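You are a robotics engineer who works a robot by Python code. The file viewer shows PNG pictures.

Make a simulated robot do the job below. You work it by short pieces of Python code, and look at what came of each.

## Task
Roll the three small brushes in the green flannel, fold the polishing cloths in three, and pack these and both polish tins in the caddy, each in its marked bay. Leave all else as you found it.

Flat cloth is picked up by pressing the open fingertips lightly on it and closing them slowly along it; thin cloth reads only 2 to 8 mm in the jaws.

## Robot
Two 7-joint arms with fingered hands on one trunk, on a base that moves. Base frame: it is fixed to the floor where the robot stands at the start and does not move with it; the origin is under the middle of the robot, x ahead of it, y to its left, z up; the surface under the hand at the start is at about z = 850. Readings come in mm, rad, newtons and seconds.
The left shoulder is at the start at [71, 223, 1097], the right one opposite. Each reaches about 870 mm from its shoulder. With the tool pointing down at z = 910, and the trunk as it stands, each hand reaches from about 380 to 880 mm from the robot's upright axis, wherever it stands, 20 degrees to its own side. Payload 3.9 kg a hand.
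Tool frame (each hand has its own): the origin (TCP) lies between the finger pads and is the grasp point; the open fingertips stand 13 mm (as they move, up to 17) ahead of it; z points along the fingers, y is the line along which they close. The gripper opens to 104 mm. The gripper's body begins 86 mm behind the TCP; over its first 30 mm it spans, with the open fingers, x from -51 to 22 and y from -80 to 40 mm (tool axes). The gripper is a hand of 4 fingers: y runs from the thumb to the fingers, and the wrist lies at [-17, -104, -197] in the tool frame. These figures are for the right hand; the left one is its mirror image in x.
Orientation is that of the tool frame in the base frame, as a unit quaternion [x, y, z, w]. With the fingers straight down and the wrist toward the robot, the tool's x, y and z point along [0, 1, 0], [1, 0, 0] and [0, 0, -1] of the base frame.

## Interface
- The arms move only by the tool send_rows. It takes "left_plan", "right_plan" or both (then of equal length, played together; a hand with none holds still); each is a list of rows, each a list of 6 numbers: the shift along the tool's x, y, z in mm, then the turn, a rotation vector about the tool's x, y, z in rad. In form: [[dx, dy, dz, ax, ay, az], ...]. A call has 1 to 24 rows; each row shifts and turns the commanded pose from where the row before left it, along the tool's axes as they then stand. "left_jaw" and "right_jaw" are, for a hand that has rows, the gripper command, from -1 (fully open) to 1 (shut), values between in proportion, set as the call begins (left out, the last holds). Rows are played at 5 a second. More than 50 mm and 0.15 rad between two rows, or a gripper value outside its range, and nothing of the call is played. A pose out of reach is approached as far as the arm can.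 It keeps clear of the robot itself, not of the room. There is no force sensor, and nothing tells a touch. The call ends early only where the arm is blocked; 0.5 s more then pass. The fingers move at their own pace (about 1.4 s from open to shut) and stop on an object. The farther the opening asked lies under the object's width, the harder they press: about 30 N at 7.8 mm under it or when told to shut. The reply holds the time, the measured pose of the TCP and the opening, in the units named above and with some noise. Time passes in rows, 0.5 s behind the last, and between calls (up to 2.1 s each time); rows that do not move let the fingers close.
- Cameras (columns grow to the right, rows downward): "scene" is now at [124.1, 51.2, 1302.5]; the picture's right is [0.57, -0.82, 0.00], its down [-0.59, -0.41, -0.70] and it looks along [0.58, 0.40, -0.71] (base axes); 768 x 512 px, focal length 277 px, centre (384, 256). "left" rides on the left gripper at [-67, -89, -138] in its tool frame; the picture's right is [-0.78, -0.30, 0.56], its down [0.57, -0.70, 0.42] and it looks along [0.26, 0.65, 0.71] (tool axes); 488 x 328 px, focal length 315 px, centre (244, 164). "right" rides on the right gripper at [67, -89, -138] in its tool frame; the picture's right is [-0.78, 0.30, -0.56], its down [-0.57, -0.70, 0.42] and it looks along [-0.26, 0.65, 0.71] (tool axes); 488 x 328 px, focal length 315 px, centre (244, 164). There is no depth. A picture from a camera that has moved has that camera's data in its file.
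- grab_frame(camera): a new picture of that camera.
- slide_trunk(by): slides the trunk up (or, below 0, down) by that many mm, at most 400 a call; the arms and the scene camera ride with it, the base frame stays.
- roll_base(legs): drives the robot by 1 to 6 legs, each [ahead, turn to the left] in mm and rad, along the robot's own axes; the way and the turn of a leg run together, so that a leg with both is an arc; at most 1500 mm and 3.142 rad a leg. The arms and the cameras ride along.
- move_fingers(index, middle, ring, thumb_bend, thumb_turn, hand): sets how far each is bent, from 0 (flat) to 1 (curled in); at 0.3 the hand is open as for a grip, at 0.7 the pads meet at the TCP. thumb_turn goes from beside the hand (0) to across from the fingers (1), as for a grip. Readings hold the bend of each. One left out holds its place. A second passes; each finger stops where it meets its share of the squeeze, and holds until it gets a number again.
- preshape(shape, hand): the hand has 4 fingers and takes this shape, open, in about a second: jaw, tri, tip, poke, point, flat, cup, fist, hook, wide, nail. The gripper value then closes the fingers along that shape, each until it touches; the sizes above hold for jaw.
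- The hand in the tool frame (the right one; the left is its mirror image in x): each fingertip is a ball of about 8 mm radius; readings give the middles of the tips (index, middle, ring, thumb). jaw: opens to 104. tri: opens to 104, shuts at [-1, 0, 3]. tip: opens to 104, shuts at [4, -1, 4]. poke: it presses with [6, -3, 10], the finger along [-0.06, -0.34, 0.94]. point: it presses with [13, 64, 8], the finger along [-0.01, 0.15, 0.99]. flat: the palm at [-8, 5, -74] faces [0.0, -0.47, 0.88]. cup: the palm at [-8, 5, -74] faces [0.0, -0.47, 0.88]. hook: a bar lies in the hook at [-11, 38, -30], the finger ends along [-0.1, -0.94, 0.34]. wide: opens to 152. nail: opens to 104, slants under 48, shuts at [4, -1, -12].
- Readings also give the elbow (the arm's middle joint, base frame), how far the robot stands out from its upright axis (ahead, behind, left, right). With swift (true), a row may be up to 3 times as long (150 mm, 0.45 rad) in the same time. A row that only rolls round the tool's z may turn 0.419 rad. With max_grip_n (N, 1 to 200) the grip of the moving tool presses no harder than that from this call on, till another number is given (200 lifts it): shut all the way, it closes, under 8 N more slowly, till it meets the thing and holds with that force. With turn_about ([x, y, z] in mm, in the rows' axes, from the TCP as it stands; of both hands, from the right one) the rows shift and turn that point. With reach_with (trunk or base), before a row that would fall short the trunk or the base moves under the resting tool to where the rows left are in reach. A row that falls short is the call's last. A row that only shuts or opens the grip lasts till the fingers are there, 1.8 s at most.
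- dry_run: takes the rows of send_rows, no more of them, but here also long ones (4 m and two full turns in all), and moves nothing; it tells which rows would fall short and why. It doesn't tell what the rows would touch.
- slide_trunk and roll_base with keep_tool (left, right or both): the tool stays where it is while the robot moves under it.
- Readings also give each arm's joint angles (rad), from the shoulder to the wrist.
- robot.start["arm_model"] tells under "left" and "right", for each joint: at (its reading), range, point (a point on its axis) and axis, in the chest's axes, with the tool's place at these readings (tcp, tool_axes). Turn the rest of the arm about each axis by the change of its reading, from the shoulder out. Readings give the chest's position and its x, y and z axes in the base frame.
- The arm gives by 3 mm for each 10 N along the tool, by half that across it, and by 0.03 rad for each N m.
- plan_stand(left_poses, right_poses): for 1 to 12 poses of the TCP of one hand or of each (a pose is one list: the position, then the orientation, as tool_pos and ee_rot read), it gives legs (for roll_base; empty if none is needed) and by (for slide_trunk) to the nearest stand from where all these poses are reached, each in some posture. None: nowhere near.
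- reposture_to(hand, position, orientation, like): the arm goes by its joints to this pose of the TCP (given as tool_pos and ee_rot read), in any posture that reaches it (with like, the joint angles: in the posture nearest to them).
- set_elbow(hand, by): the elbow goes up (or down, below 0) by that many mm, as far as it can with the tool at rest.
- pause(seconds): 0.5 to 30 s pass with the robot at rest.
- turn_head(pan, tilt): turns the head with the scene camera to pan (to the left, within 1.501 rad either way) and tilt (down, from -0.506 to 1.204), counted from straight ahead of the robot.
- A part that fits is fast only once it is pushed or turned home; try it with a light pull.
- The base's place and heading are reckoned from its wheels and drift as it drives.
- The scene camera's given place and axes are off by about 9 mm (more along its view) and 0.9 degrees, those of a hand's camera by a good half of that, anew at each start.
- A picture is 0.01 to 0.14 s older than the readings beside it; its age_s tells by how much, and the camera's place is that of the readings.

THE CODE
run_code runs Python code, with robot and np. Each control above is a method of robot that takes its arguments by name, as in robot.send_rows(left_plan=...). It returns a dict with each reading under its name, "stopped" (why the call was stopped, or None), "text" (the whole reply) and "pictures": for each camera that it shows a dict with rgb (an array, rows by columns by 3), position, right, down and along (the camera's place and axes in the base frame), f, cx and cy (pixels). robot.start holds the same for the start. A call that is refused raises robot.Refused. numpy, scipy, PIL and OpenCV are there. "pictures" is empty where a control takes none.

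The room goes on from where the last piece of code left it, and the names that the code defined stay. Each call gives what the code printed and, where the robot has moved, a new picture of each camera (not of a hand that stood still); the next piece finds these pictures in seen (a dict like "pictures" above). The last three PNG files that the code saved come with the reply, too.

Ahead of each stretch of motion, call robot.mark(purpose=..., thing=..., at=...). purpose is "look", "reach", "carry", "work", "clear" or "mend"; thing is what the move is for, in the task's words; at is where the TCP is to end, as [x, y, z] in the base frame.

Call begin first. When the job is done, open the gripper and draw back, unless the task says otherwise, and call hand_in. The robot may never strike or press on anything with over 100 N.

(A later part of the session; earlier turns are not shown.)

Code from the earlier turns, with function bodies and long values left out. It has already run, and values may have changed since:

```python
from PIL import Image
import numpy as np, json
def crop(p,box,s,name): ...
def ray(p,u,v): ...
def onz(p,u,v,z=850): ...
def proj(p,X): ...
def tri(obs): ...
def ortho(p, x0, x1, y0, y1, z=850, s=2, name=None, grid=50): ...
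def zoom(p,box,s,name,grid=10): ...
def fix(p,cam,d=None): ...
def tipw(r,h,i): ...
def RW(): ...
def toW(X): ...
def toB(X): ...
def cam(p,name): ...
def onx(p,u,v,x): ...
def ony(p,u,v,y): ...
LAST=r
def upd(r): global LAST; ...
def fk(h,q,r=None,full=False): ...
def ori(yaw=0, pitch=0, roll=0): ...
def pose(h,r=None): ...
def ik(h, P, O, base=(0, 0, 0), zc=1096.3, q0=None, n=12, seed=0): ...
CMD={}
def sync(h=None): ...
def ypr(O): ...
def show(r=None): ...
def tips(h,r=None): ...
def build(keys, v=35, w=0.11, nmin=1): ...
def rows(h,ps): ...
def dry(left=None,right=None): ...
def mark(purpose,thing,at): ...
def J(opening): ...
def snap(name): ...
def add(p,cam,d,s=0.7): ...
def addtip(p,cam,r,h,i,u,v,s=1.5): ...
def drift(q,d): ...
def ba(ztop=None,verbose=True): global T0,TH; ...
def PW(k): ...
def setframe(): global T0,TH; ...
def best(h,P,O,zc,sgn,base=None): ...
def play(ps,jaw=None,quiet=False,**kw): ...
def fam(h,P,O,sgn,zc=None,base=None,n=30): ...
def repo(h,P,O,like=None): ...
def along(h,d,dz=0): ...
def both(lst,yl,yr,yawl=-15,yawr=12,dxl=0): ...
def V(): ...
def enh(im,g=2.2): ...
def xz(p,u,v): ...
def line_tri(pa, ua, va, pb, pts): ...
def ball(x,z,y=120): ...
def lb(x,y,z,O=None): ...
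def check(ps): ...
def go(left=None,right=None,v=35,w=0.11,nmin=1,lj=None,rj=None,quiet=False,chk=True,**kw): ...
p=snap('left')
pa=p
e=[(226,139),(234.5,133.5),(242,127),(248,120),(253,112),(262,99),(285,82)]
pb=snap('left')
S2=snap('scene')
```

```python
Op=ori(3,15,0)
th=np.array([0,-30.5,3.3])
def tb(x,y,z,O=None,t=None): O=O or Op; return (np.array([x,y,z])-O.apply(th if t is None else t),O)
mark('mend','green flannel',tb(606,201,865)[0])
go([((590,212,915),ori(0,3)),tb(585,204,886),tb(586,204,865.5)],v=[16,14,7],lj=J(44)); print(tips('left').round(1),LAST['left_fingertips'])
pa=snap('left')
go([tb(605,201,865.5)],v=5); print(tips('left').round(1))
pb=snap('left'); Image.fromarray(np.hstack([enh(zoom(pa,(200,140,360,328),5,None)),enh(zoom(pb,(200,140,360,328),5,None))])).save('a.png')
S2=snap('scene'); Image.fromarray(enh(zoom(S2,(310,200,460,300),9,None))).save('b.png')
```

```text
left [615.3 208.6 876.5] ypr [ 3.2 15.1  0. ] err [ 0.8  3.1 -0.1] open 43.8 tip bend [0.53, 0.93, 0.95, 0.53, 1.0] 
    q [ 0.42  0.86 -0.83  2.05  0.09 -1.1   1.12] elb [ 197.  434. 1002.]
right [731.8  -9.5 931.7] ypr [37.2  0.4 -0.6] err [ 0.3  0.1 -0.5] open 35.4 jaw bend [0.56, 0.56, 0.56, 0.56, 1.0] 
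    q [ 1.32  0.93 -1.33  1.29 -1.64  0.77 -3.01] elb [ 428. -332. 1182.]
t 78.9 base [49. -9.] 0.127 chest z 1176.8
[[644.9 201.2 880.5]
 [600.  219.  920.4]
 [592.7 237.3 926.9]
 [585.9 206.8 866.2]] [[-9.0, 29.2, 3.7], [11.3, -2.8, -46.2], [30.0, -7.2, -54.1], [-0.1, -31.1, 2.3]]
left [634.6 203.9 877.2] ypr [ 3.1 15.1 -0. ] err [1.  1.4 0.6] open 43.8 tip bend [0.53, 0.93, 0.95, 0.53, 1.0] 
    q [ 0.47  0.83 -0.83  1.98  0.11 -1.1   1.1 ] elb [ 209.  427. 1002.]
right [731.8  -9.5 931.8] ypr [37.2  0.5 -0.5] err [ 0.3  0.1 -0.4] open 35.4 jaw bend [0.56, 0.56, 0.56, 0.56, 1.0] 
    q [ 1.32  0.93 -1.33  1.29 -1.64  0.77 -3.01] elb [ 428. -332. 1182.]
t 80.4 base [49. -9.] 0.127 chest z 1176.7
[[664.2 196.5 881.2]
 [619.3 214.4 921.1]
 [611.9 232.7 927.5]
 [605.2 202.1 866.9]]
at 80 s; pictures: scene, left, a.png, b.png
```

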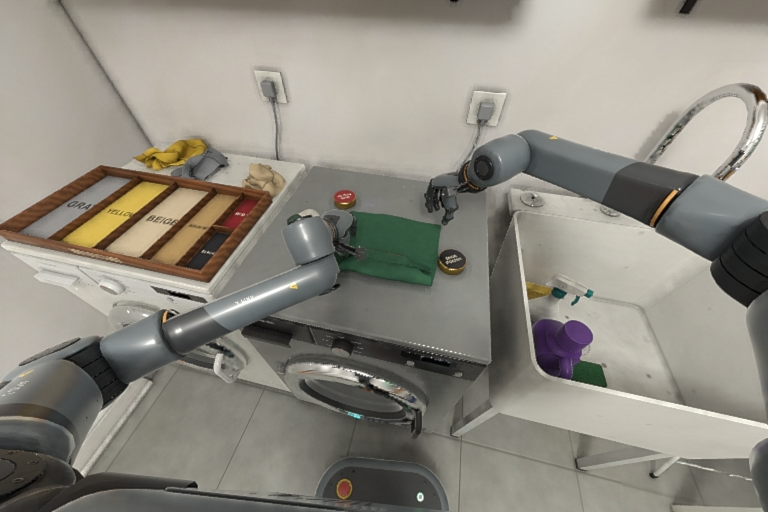

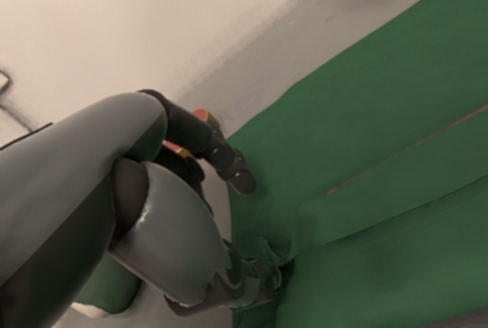

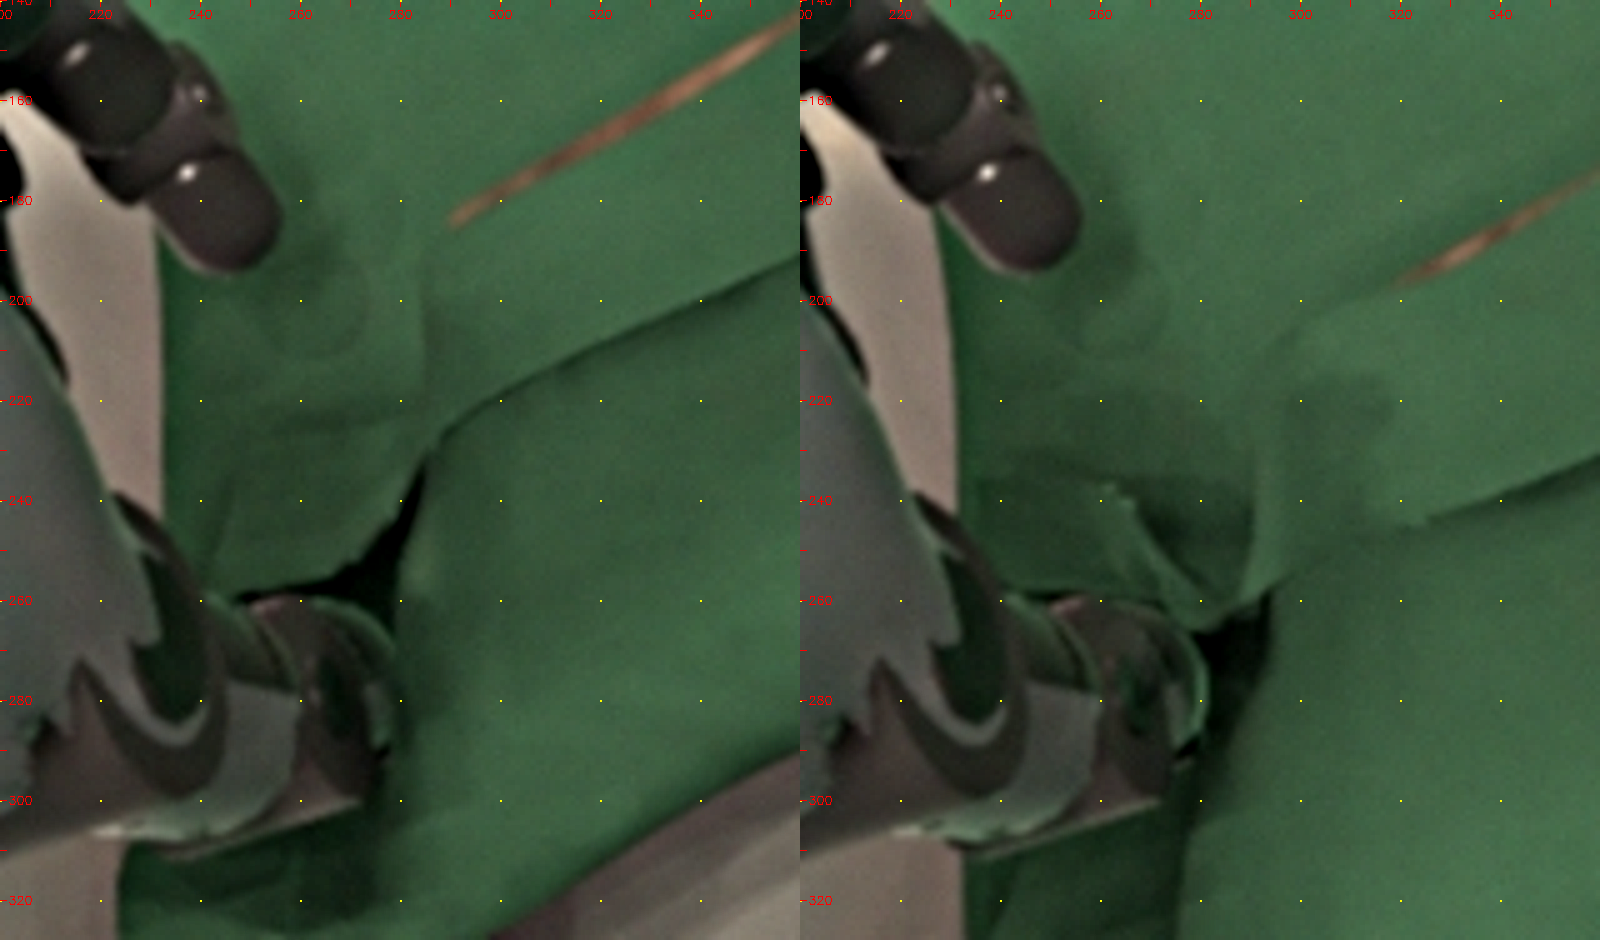

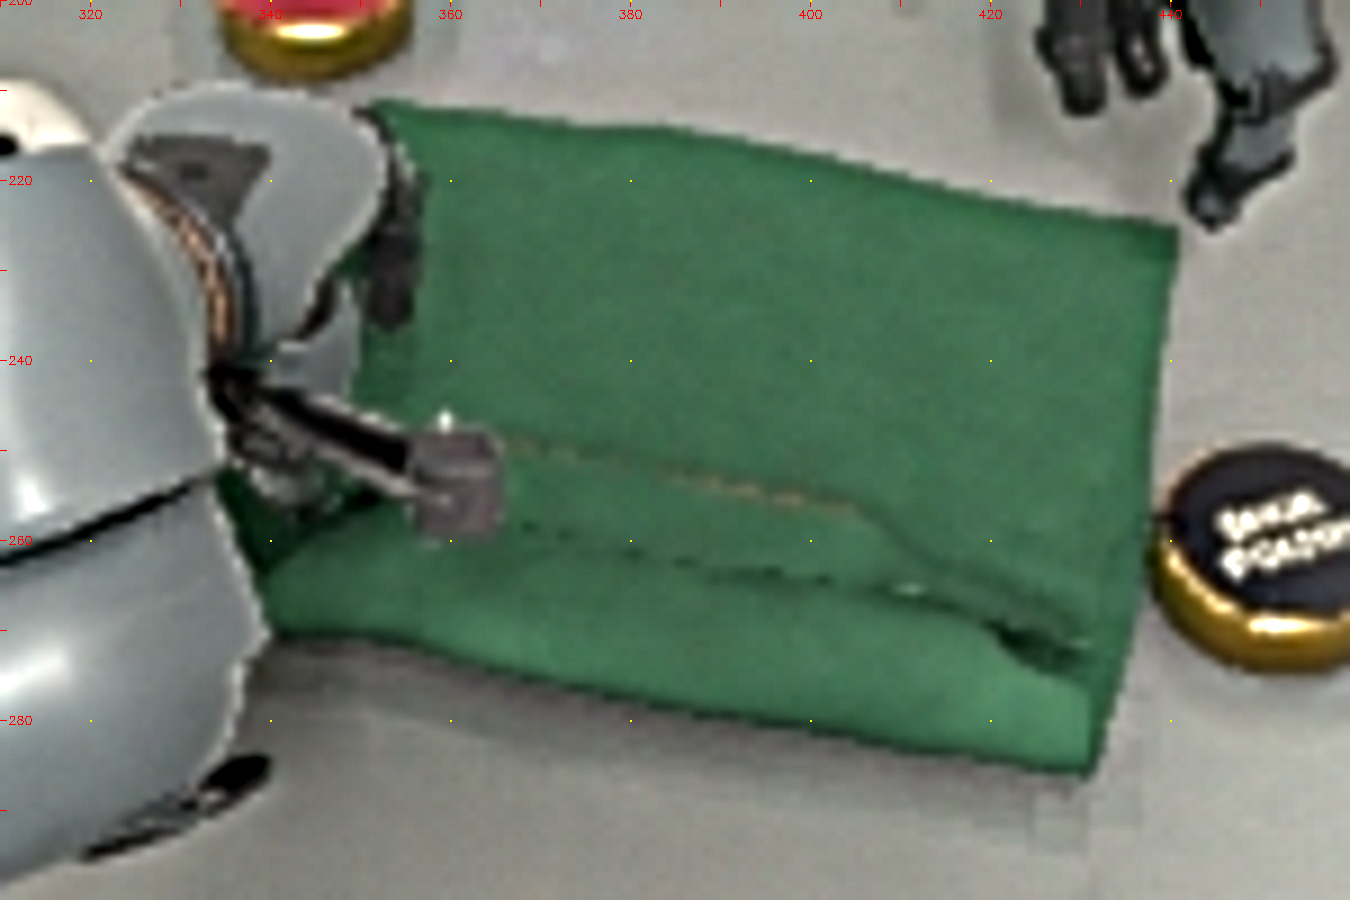

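```python
O0=ori(3,2,0)
go([tb(604,201,865,O0)],w=0.08,quiet=True); print(tips('left').round(1))
go([tb(604,201,865,O0,np.array([0,-9,3.3]))],v=6,lj=1,max_grip_n=7.5,quiet=True)
go([CMD['left']],max_grip_n=10); print(tips('left').round(1))
pa=snap('left')
go([((620,208,896),O0)],v=7); print(tips('left').round(1))
pb=snap('left'); Image.fromarray(np.hstack([enh(zoom(pa,(200,140,360,328),5,None)),enh(zoom(pb,(200,140,360,328),5,None))])).save('a.png')
S2=snap('scene'); Image.fromarray(enh(zoom(S2,(310,200,460,300),9,None))).save('b.png')
```

```text
[[663.9 195.1 868.1]
 [629.4 213.3 917.2]
 [623.8 231.7 925. ]
 [603.2 200.7 867.8]]
left [612.6 203.9 868.8] ypr [3.1 1.9 0.3] err [-0.3  2.5  0.2] open 0.0 tip bend [0.7, 0.93, 0.95, 0.7, 1.0] 
    q [ 0.55  0.83 -0.82  1.99  0.4  -1.27  1.  ] elb [ 226.  427. 1014.]
right [731.9  -9.6 931.7] ypr [37.2  0.5 -0.5] err [ 0.4  0.1 -0.5] open 35.4 jaw bend [0.56, 0.56, 0.56, 0.56, 1.0] 
    q [ 1.32  0.93 -1.33  1.29 -1.64  0.77 -3.01] elb [ 428. -332. 1182.]
t 83.8 base [49. -9.] 0.127 chest z 1176.7
[[616.9 197.8 864.6]
 [607.7 214.8 914.9]
 [602.  233.2 922.8]
 [603.  204.3 863.7]]
left [620.6 208.9 897.3] ypr [3.1 1.9 0.3] err [0.6 0.9 1.3] open 0.0 tip bend [0.7, 1.0, 1.0, 0.7, 1.0] 
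    q [ 0.59  0.86 -0.79  2.01  0.48 -1.31  0.98] elb [ 236.  430. 1030.]
right [731.9  -9.6 931.8] ypr [37.2  0.5 -0.5] err [ 0.4  0.1 -0.4] open 35.4 jaw bend [0.56, 0.56, 0.56, 0.56, 1.0] 
    q [ 1.32  0.93 -1.33  1.29 -1.64  0.78 -3.01] elb [ 428. -332. 1182.]
t 85.7 base [49. -9.] 0.127 chest z 1176.5
[[623.4 201.9 893.2]
 [616.2 219.7 955.6]
 [612.3 238.4 961.8]
 [613.  211.3 894.5]]
at 86 s; pictures: scene, left, a.png, b.png
```

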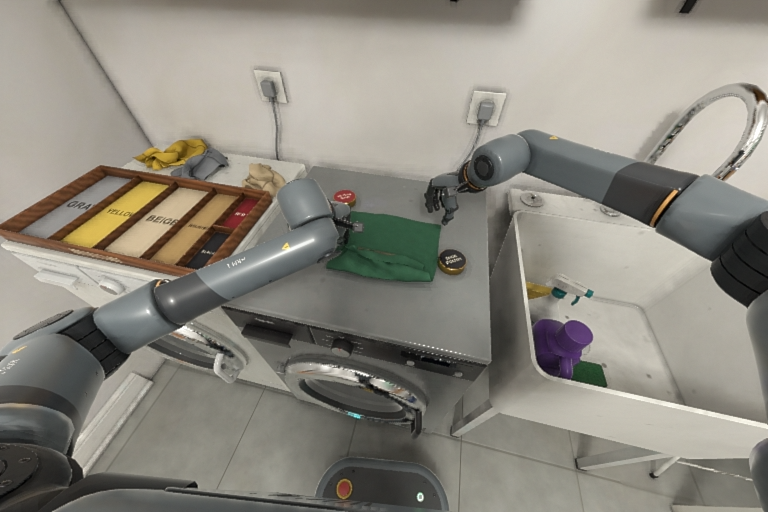

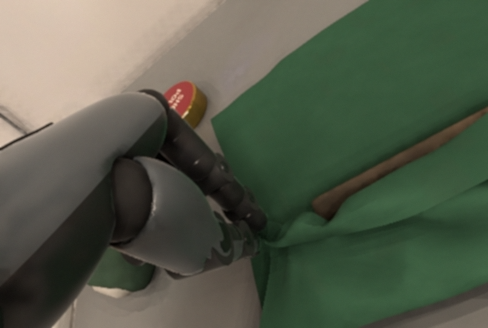

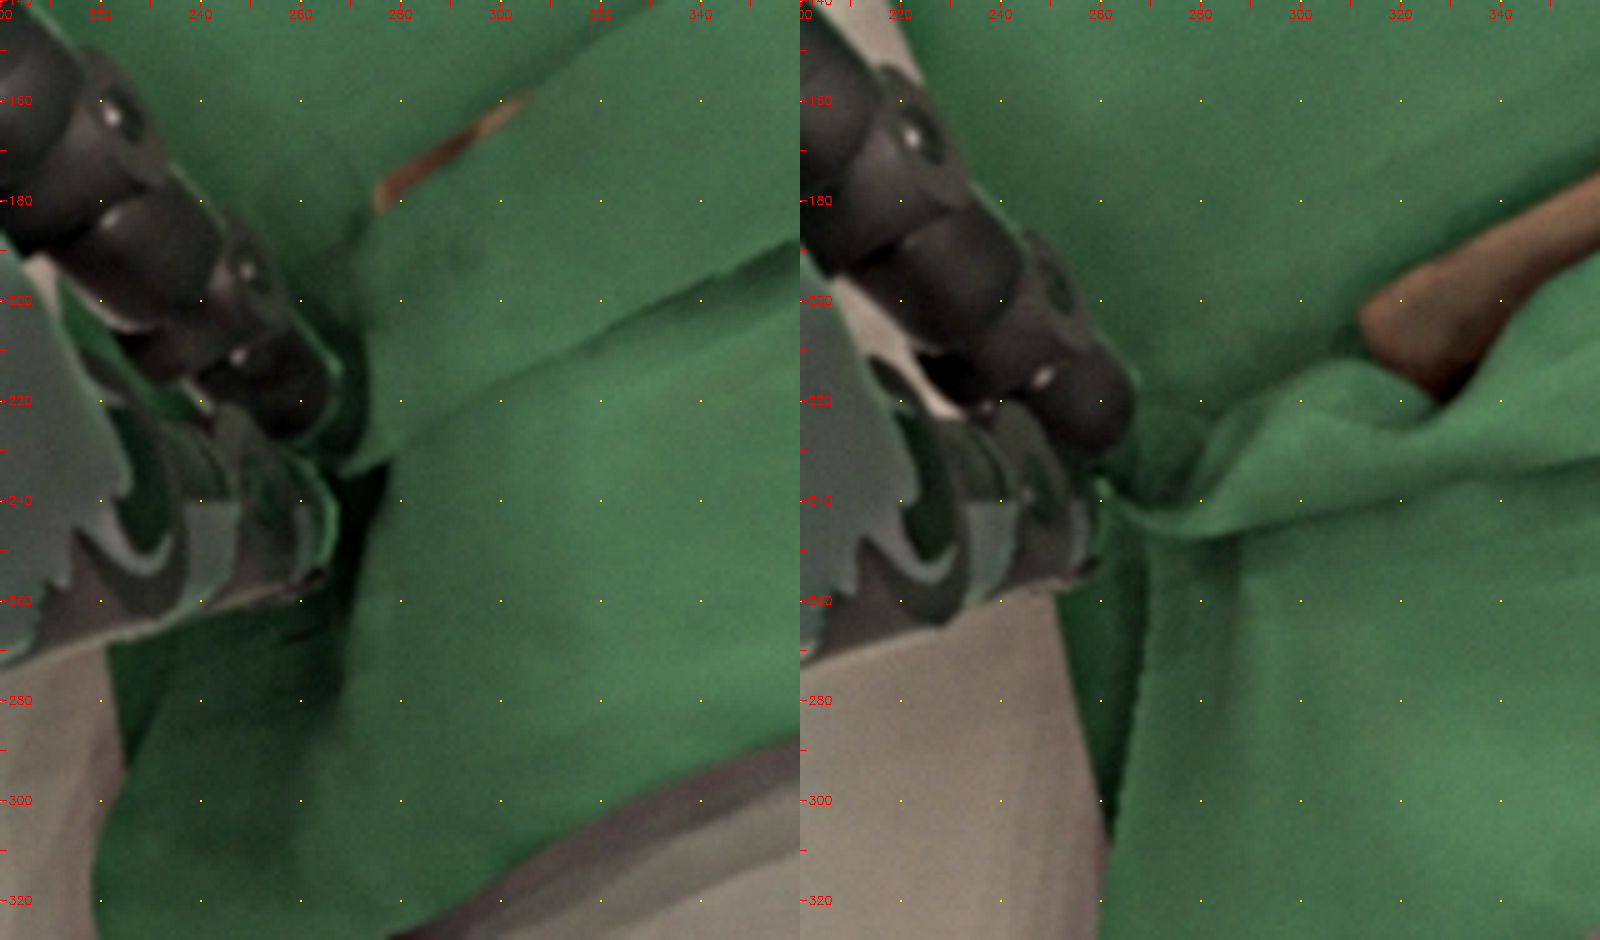

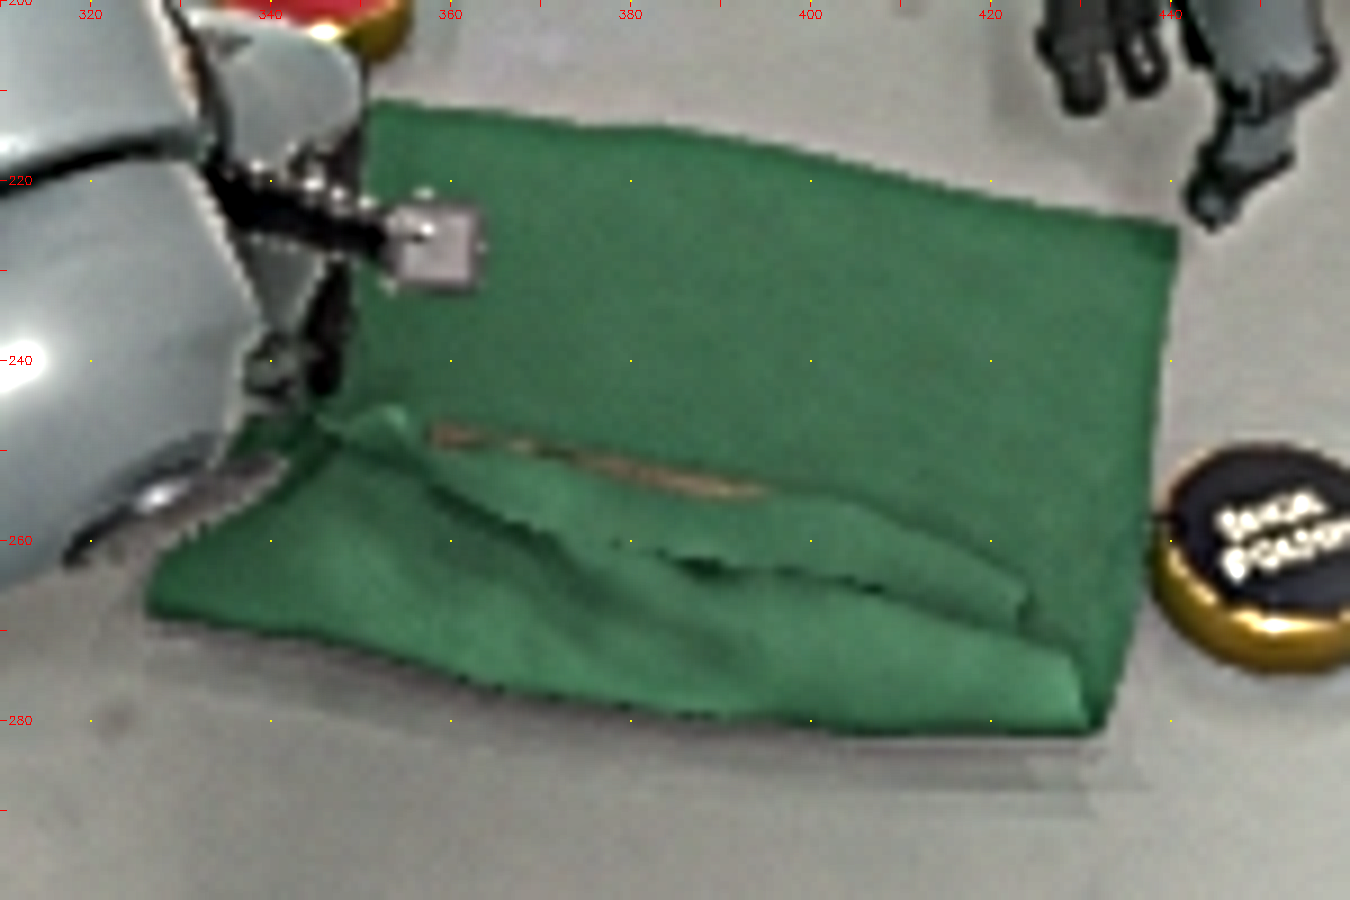

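```python
mark('mend','green flannel',(520,95,905))
O=ori(30,0,0); offm=O.apply([12,59.3,3.4])
def rb(x,y,z): return (np.array([x,y,z])-offm,O)
Lk=[((624,203,900),ori(-20,-3)),((628,200,905),ori(-38,-6))]
Rk=[((600,-10,945),ori(30)),rb(545,125,915)]
go(Lk,Rk,v=[35,28],w=0.09,rj=-1)
print(tips('right').round(1))
W={k:snap(k) for k in ('scene','left','right')}
Image.fromarray(np.hstack([enh(zoom(W['left'],(220,100,488,328),3.5,None)),enh(zoom(W['right'],(130,40,398,268),3.5,None))])).save('a.png')
Image.fromarray(enh(zoom(W['scene'],(310,200,460,300),9,None))).save('b.png')
```

```text
left [629.5 202.  905. ] ypr [-37.7  -6.3  -0. ] err [ 1.5  2.  -0. ] open 0.0 tip bend [0.7, 1.0, 1.0, 0.7, 1.0] 
    q [ 0.78  0.91 -0.76  1.83  1.13 -1.18  0.12] elb [ 268.  434. 1071.]
right [498.8  85.4 917.3] ypr [29.9 -0.   0. ] err [-0.8  0.5 -1.1] open 101.2 jaw bend [0.31, 0.3, 0.3, 0.29, 0.98] 
    q [ 1.42  0.87 -1.38  2.04 -2.21  1.14 -1.91] elb [ 437. -314. 1199.]
t 88.6 base [49. -9.] 0.127 chest z 1176.2
[[544.1 126.  914.6]
 [555.4 105.5 913. ]
 [568.   84.7 916.9]
 [445.6  55.4 917.2]]
at 89 s; pictures: scene, right, left, a.png, b.png
```

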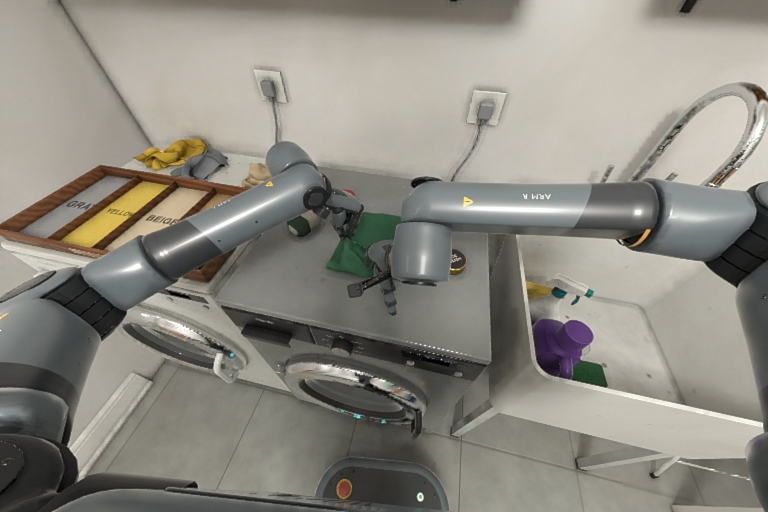

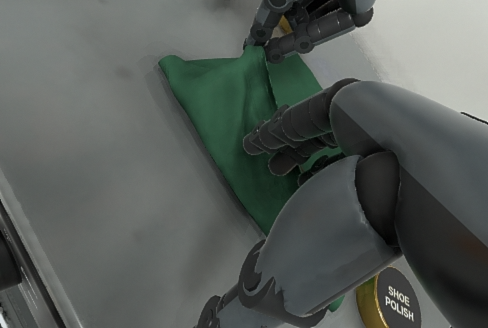

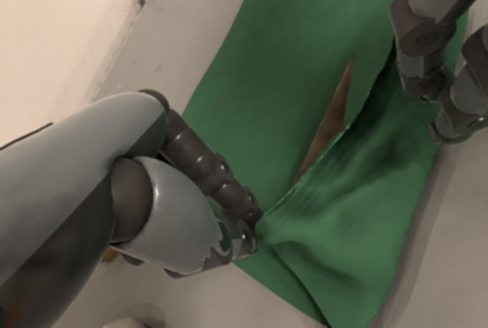

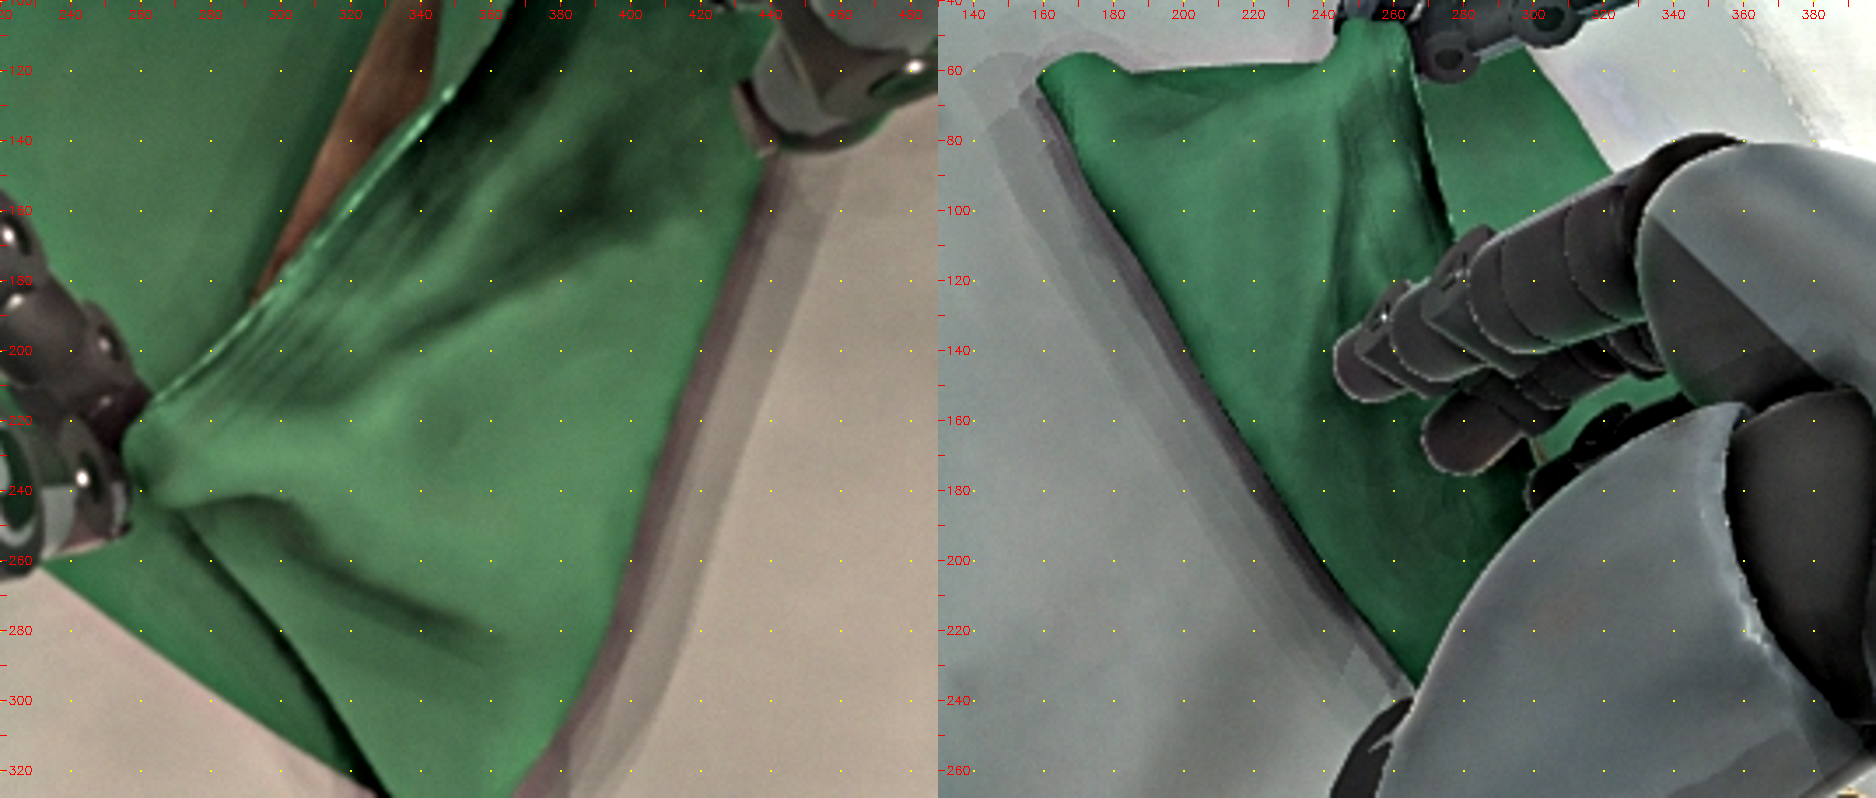

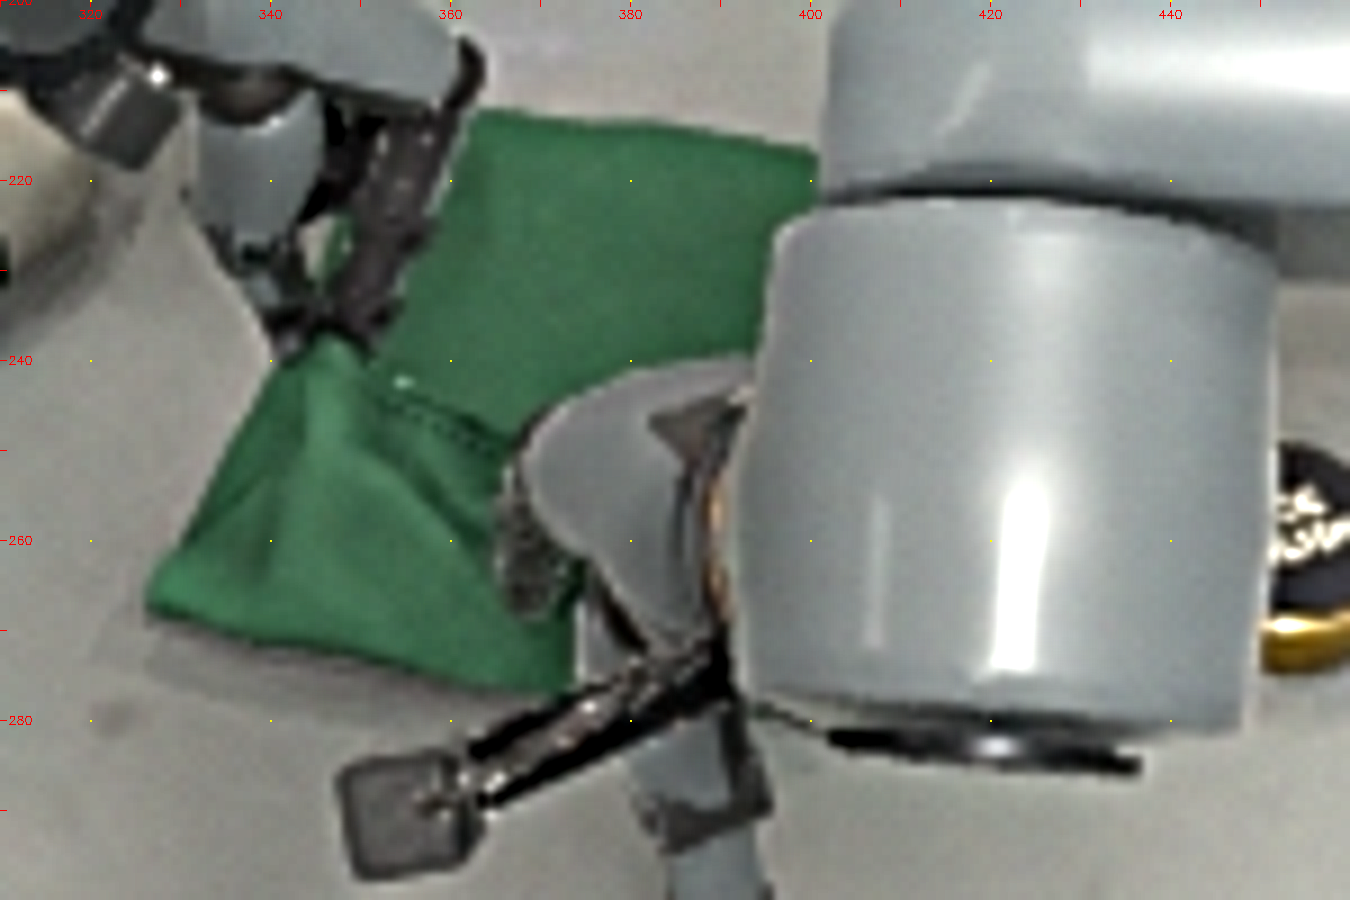

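```python
eR=[(264,56),(270,85),(277,108),(288,140),(300,170)]
for u,v in [(275,203),(300,180),(325,152),(345,130),(366,100)]: print(line_tri(W['left'],u,v,W['right'],eR))
Image.fromarray(enh(zoom(W['left'],(300,0,488,170),7,None))).save('a.png')
print(W['left']['position'],W['right']['position'])
```

```text
(array([614.1, 180.6, 910.7]), np.float64(0.03))
(array([606.2, 164.2, 909.3]), np.float64(0.01))
(array([599.7, 145.3, 907.8]), np.float64(0.0))
(array([593.7, 131.1, 908.1]), np.float64(0.0))
(array([590.4, 110.8, 905.2]), np.float64(0.06))
[ 527.64345938  191.70321946 1058.99193462] [ 393.05677534  100.77084996 1055.31723625]
at 89 s; pictures: a.png
```

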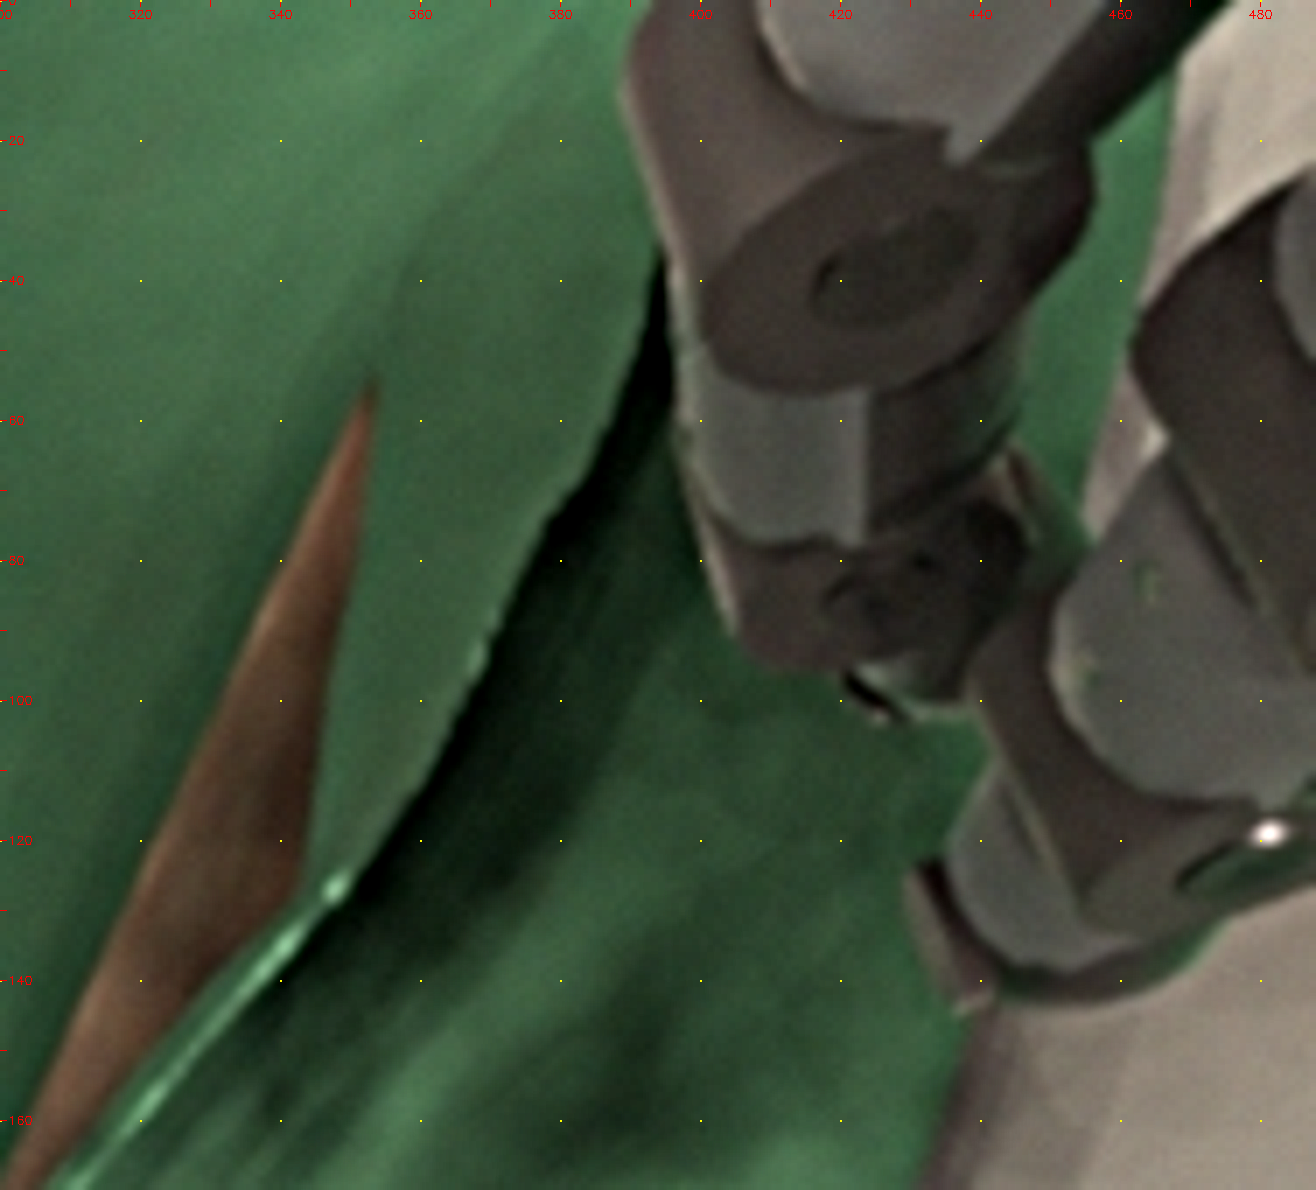

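```python
for z in (895,900,905): print(onz(W['left'],385,62,z).round(1),onz(W['left'],372,87,z).round(1))
Oq=ori(15,12,0)
mark('mend','green flannel',tb(596,86,894,Oq)[0])
go(right=[tb(545,75,925,ori(22,5)),tb(570,82,902,Oq),tb(578,83,894,Oq),tb(596,86,894,Oq)],v=[22,14,7,6],rj=J(44))
print(tips('right').round(1))
W={k:snap(k) for k in ('left','right')}
Image.fromarray(np.hstack([enh(zoom(W['left'],(220,0,488,228),3.5,None)),enh(zoom(W['right'],(100,100,368,328),3.5,None))])).save('a.png')
```

```text
[592.4  80.  895. ] [594.1  96.9 895. ]
[590.4  83.5 900. ] [592.   99.8 900. ]
[588.4  86.9 905. ] [590.  102.7 905. ]
left [626.9 201.7 905.7] ypr [-37.7  -6.3  -0. ] err [-1.1  1.7  0.7] open 0.0 tip bend [0.7, 1.0, 1.0, 0.7, 1.0] 
    q [ 0.78  0.91 -0.76  1.83  1.13 -1.18  0.12] elb [ 270.  436. 1070.]
right [624.4  92.7 902.1] ypr [15.1 11.8 -0. ] err [ 0.2 -0.9 -1.5] open 43.4 jaw bend [0.53, 0.53, 0.53, 0.54, 1.0] 
    q [ 1.39  0.75 -1.4   1.75 -2.48  1.14 -1.73] elb [ 450. -283. 1182.]
t 91.5 base [49. -9.] 0.127 chest z 1176.2
[[651.5 109.2 904.3]
 [656.3  90.2 904. ]
 [661.5  69.2 907. ]
 [595.5  85.4 892.8]]
at 92 s; pictures: scene, right, a.png
```

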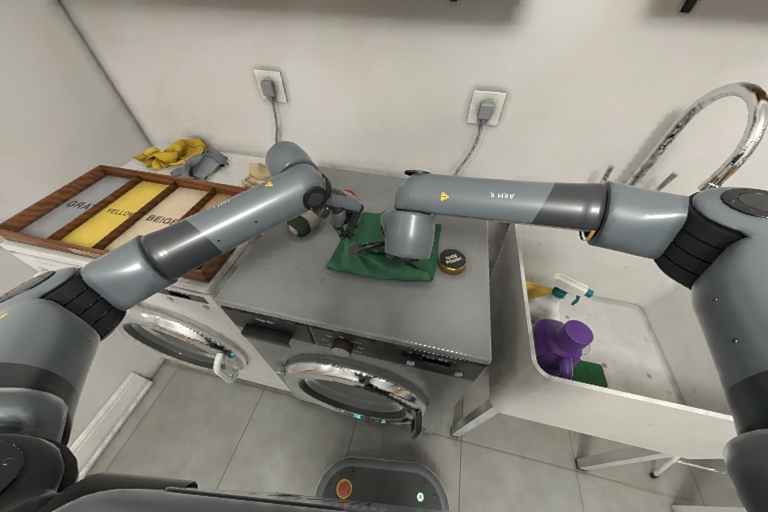

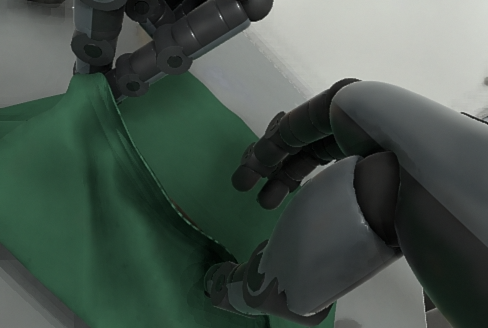

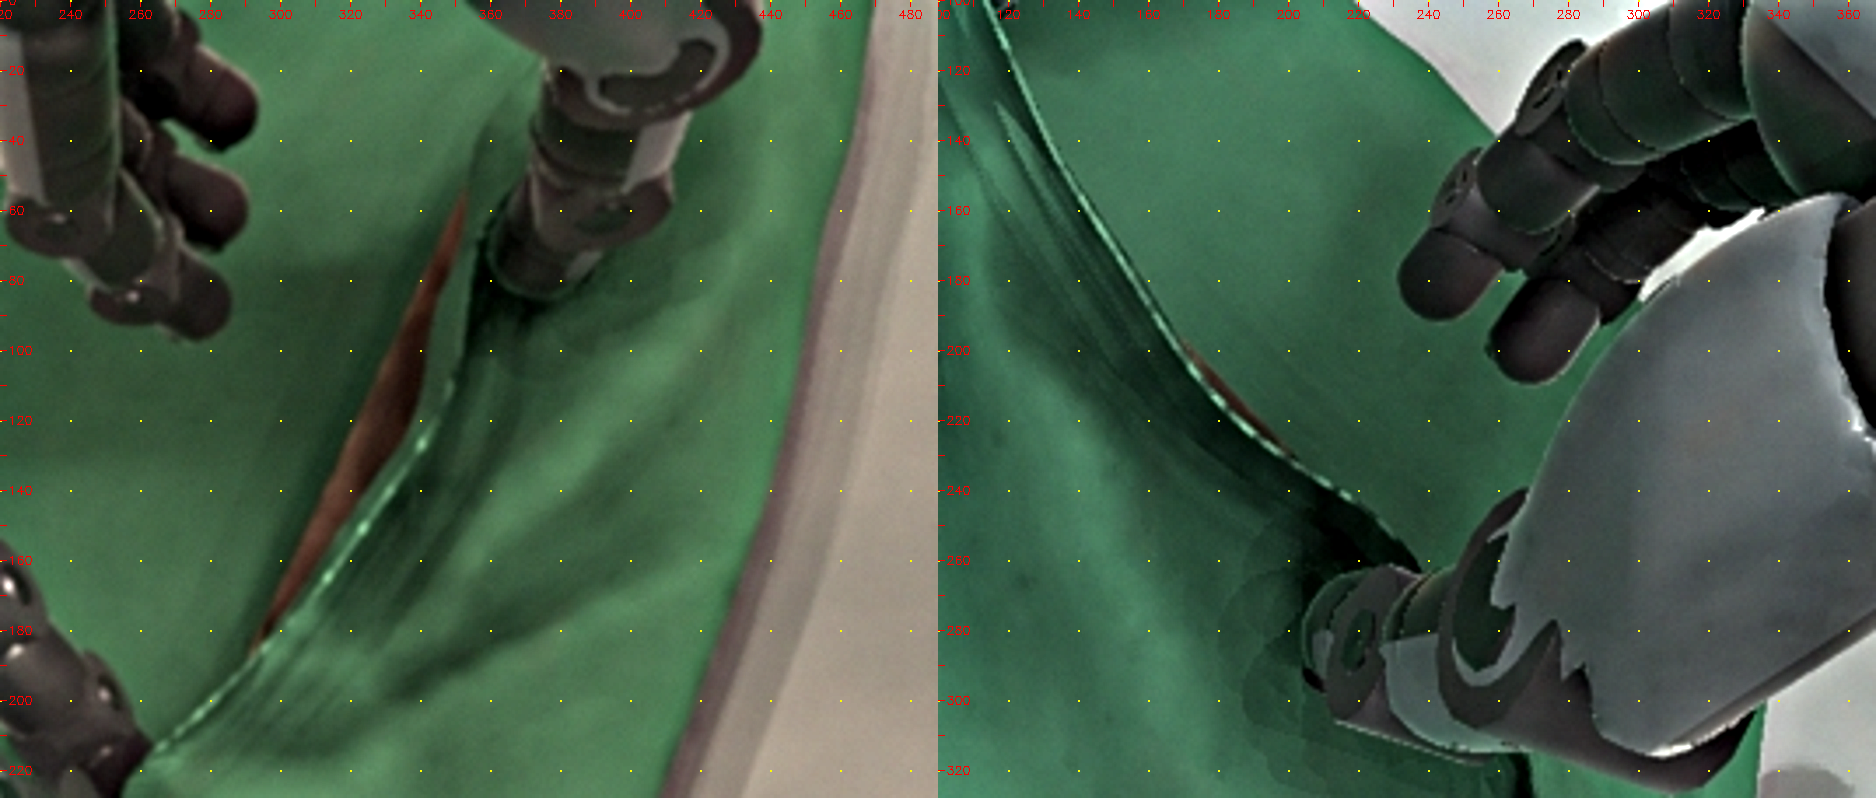

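```python
go(right=[tb(600,86,894,Oq,np.array([0,-9,3.3]))],v=6,rj=1,max_grip_n=7.5,quiet=True)
go(right=[CMD['right']],max_grip_n=10); print(tips('right').round(1))
Lk=[((634,197,898),ori(-36,-12)),((641,196,884),ori(-34,-18))]
Rk=[((622,80,904),ori(15,0)),((640,74,893),ori(15,-18))]
go(Lk,Rk,v=8,w=0.08)
W={k:snap(k) for k in ('left','right','scene')}
Image.fromarray(np.hstack([enh(zoom(W['left'],(220,0,488,328),3.2,None)),enh(zoom(W['right'],(60,0,368,328),3.2,None))])).save('a.png')
Image.fromarray(enh(zoom(W['scene'],(310,200,460,300),9,None))).save('b.png')
```

```text
left [626.7 201.7 905.8] ypr [-37.7  -6.3  -0. ] err [-1.3  1.7  0.8] open 0.0 tip bend [0.7, 1.0, 1.0, 0.7, 1.0] 
    q [ 0.78  0.91 -0.76  1.83  1.13 -1.18  0.12] elb [ 270.  436. 1070.]
right [606.   88.5 898.9] ypr [15.1 11.8 -0. ] err [-1.8  0.4 -0.2] open 0.0 jaw bend [0.69, 0.71, 0.72, 0.7, 1.0] 
    q [ 1.38  0.77 -1.41  1.82 -2.51  1.17 -1.69] elb [ 449. -291. 1180.]
t 93.5 base [49. -9.] 0.127 chest z 1176.3
[[609.3  97.5 895.4]
 [613.6  78.9 894.8]
 [614.8  60.4 899. ]
 [598.4  86.  892.2]]
left [643.2 198.  883.8] ypr [-33.9 -18.   -0.1] err [ 2.2  2.  -0.2] open 0.0 tip bend [0.7, 1.0, 1.0, 0.7, 1.0] 
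    q [ 0.92  0.77 -0.87  1.61  1.13 -1.35  0.16] elb [ 311.  398. 1075.]
right [639.8  72.7 893.8] ypr [ 15.  -18.    0.3] err [-0.2 -1.3  0.8] open 0.0 jaw bend [0.69, 0.71, 0.72, 0.7, 1.0] 
    q [ 1.39  0.64 -1.34  1.25 -1.84  1.2  -2.34] elb [ 454. -252. 1170.]
t 95.8 base [49. -9.] 0.127 chest z 1176.2
at 96 s; pictures: scene, right, left, a.png, b.png
```

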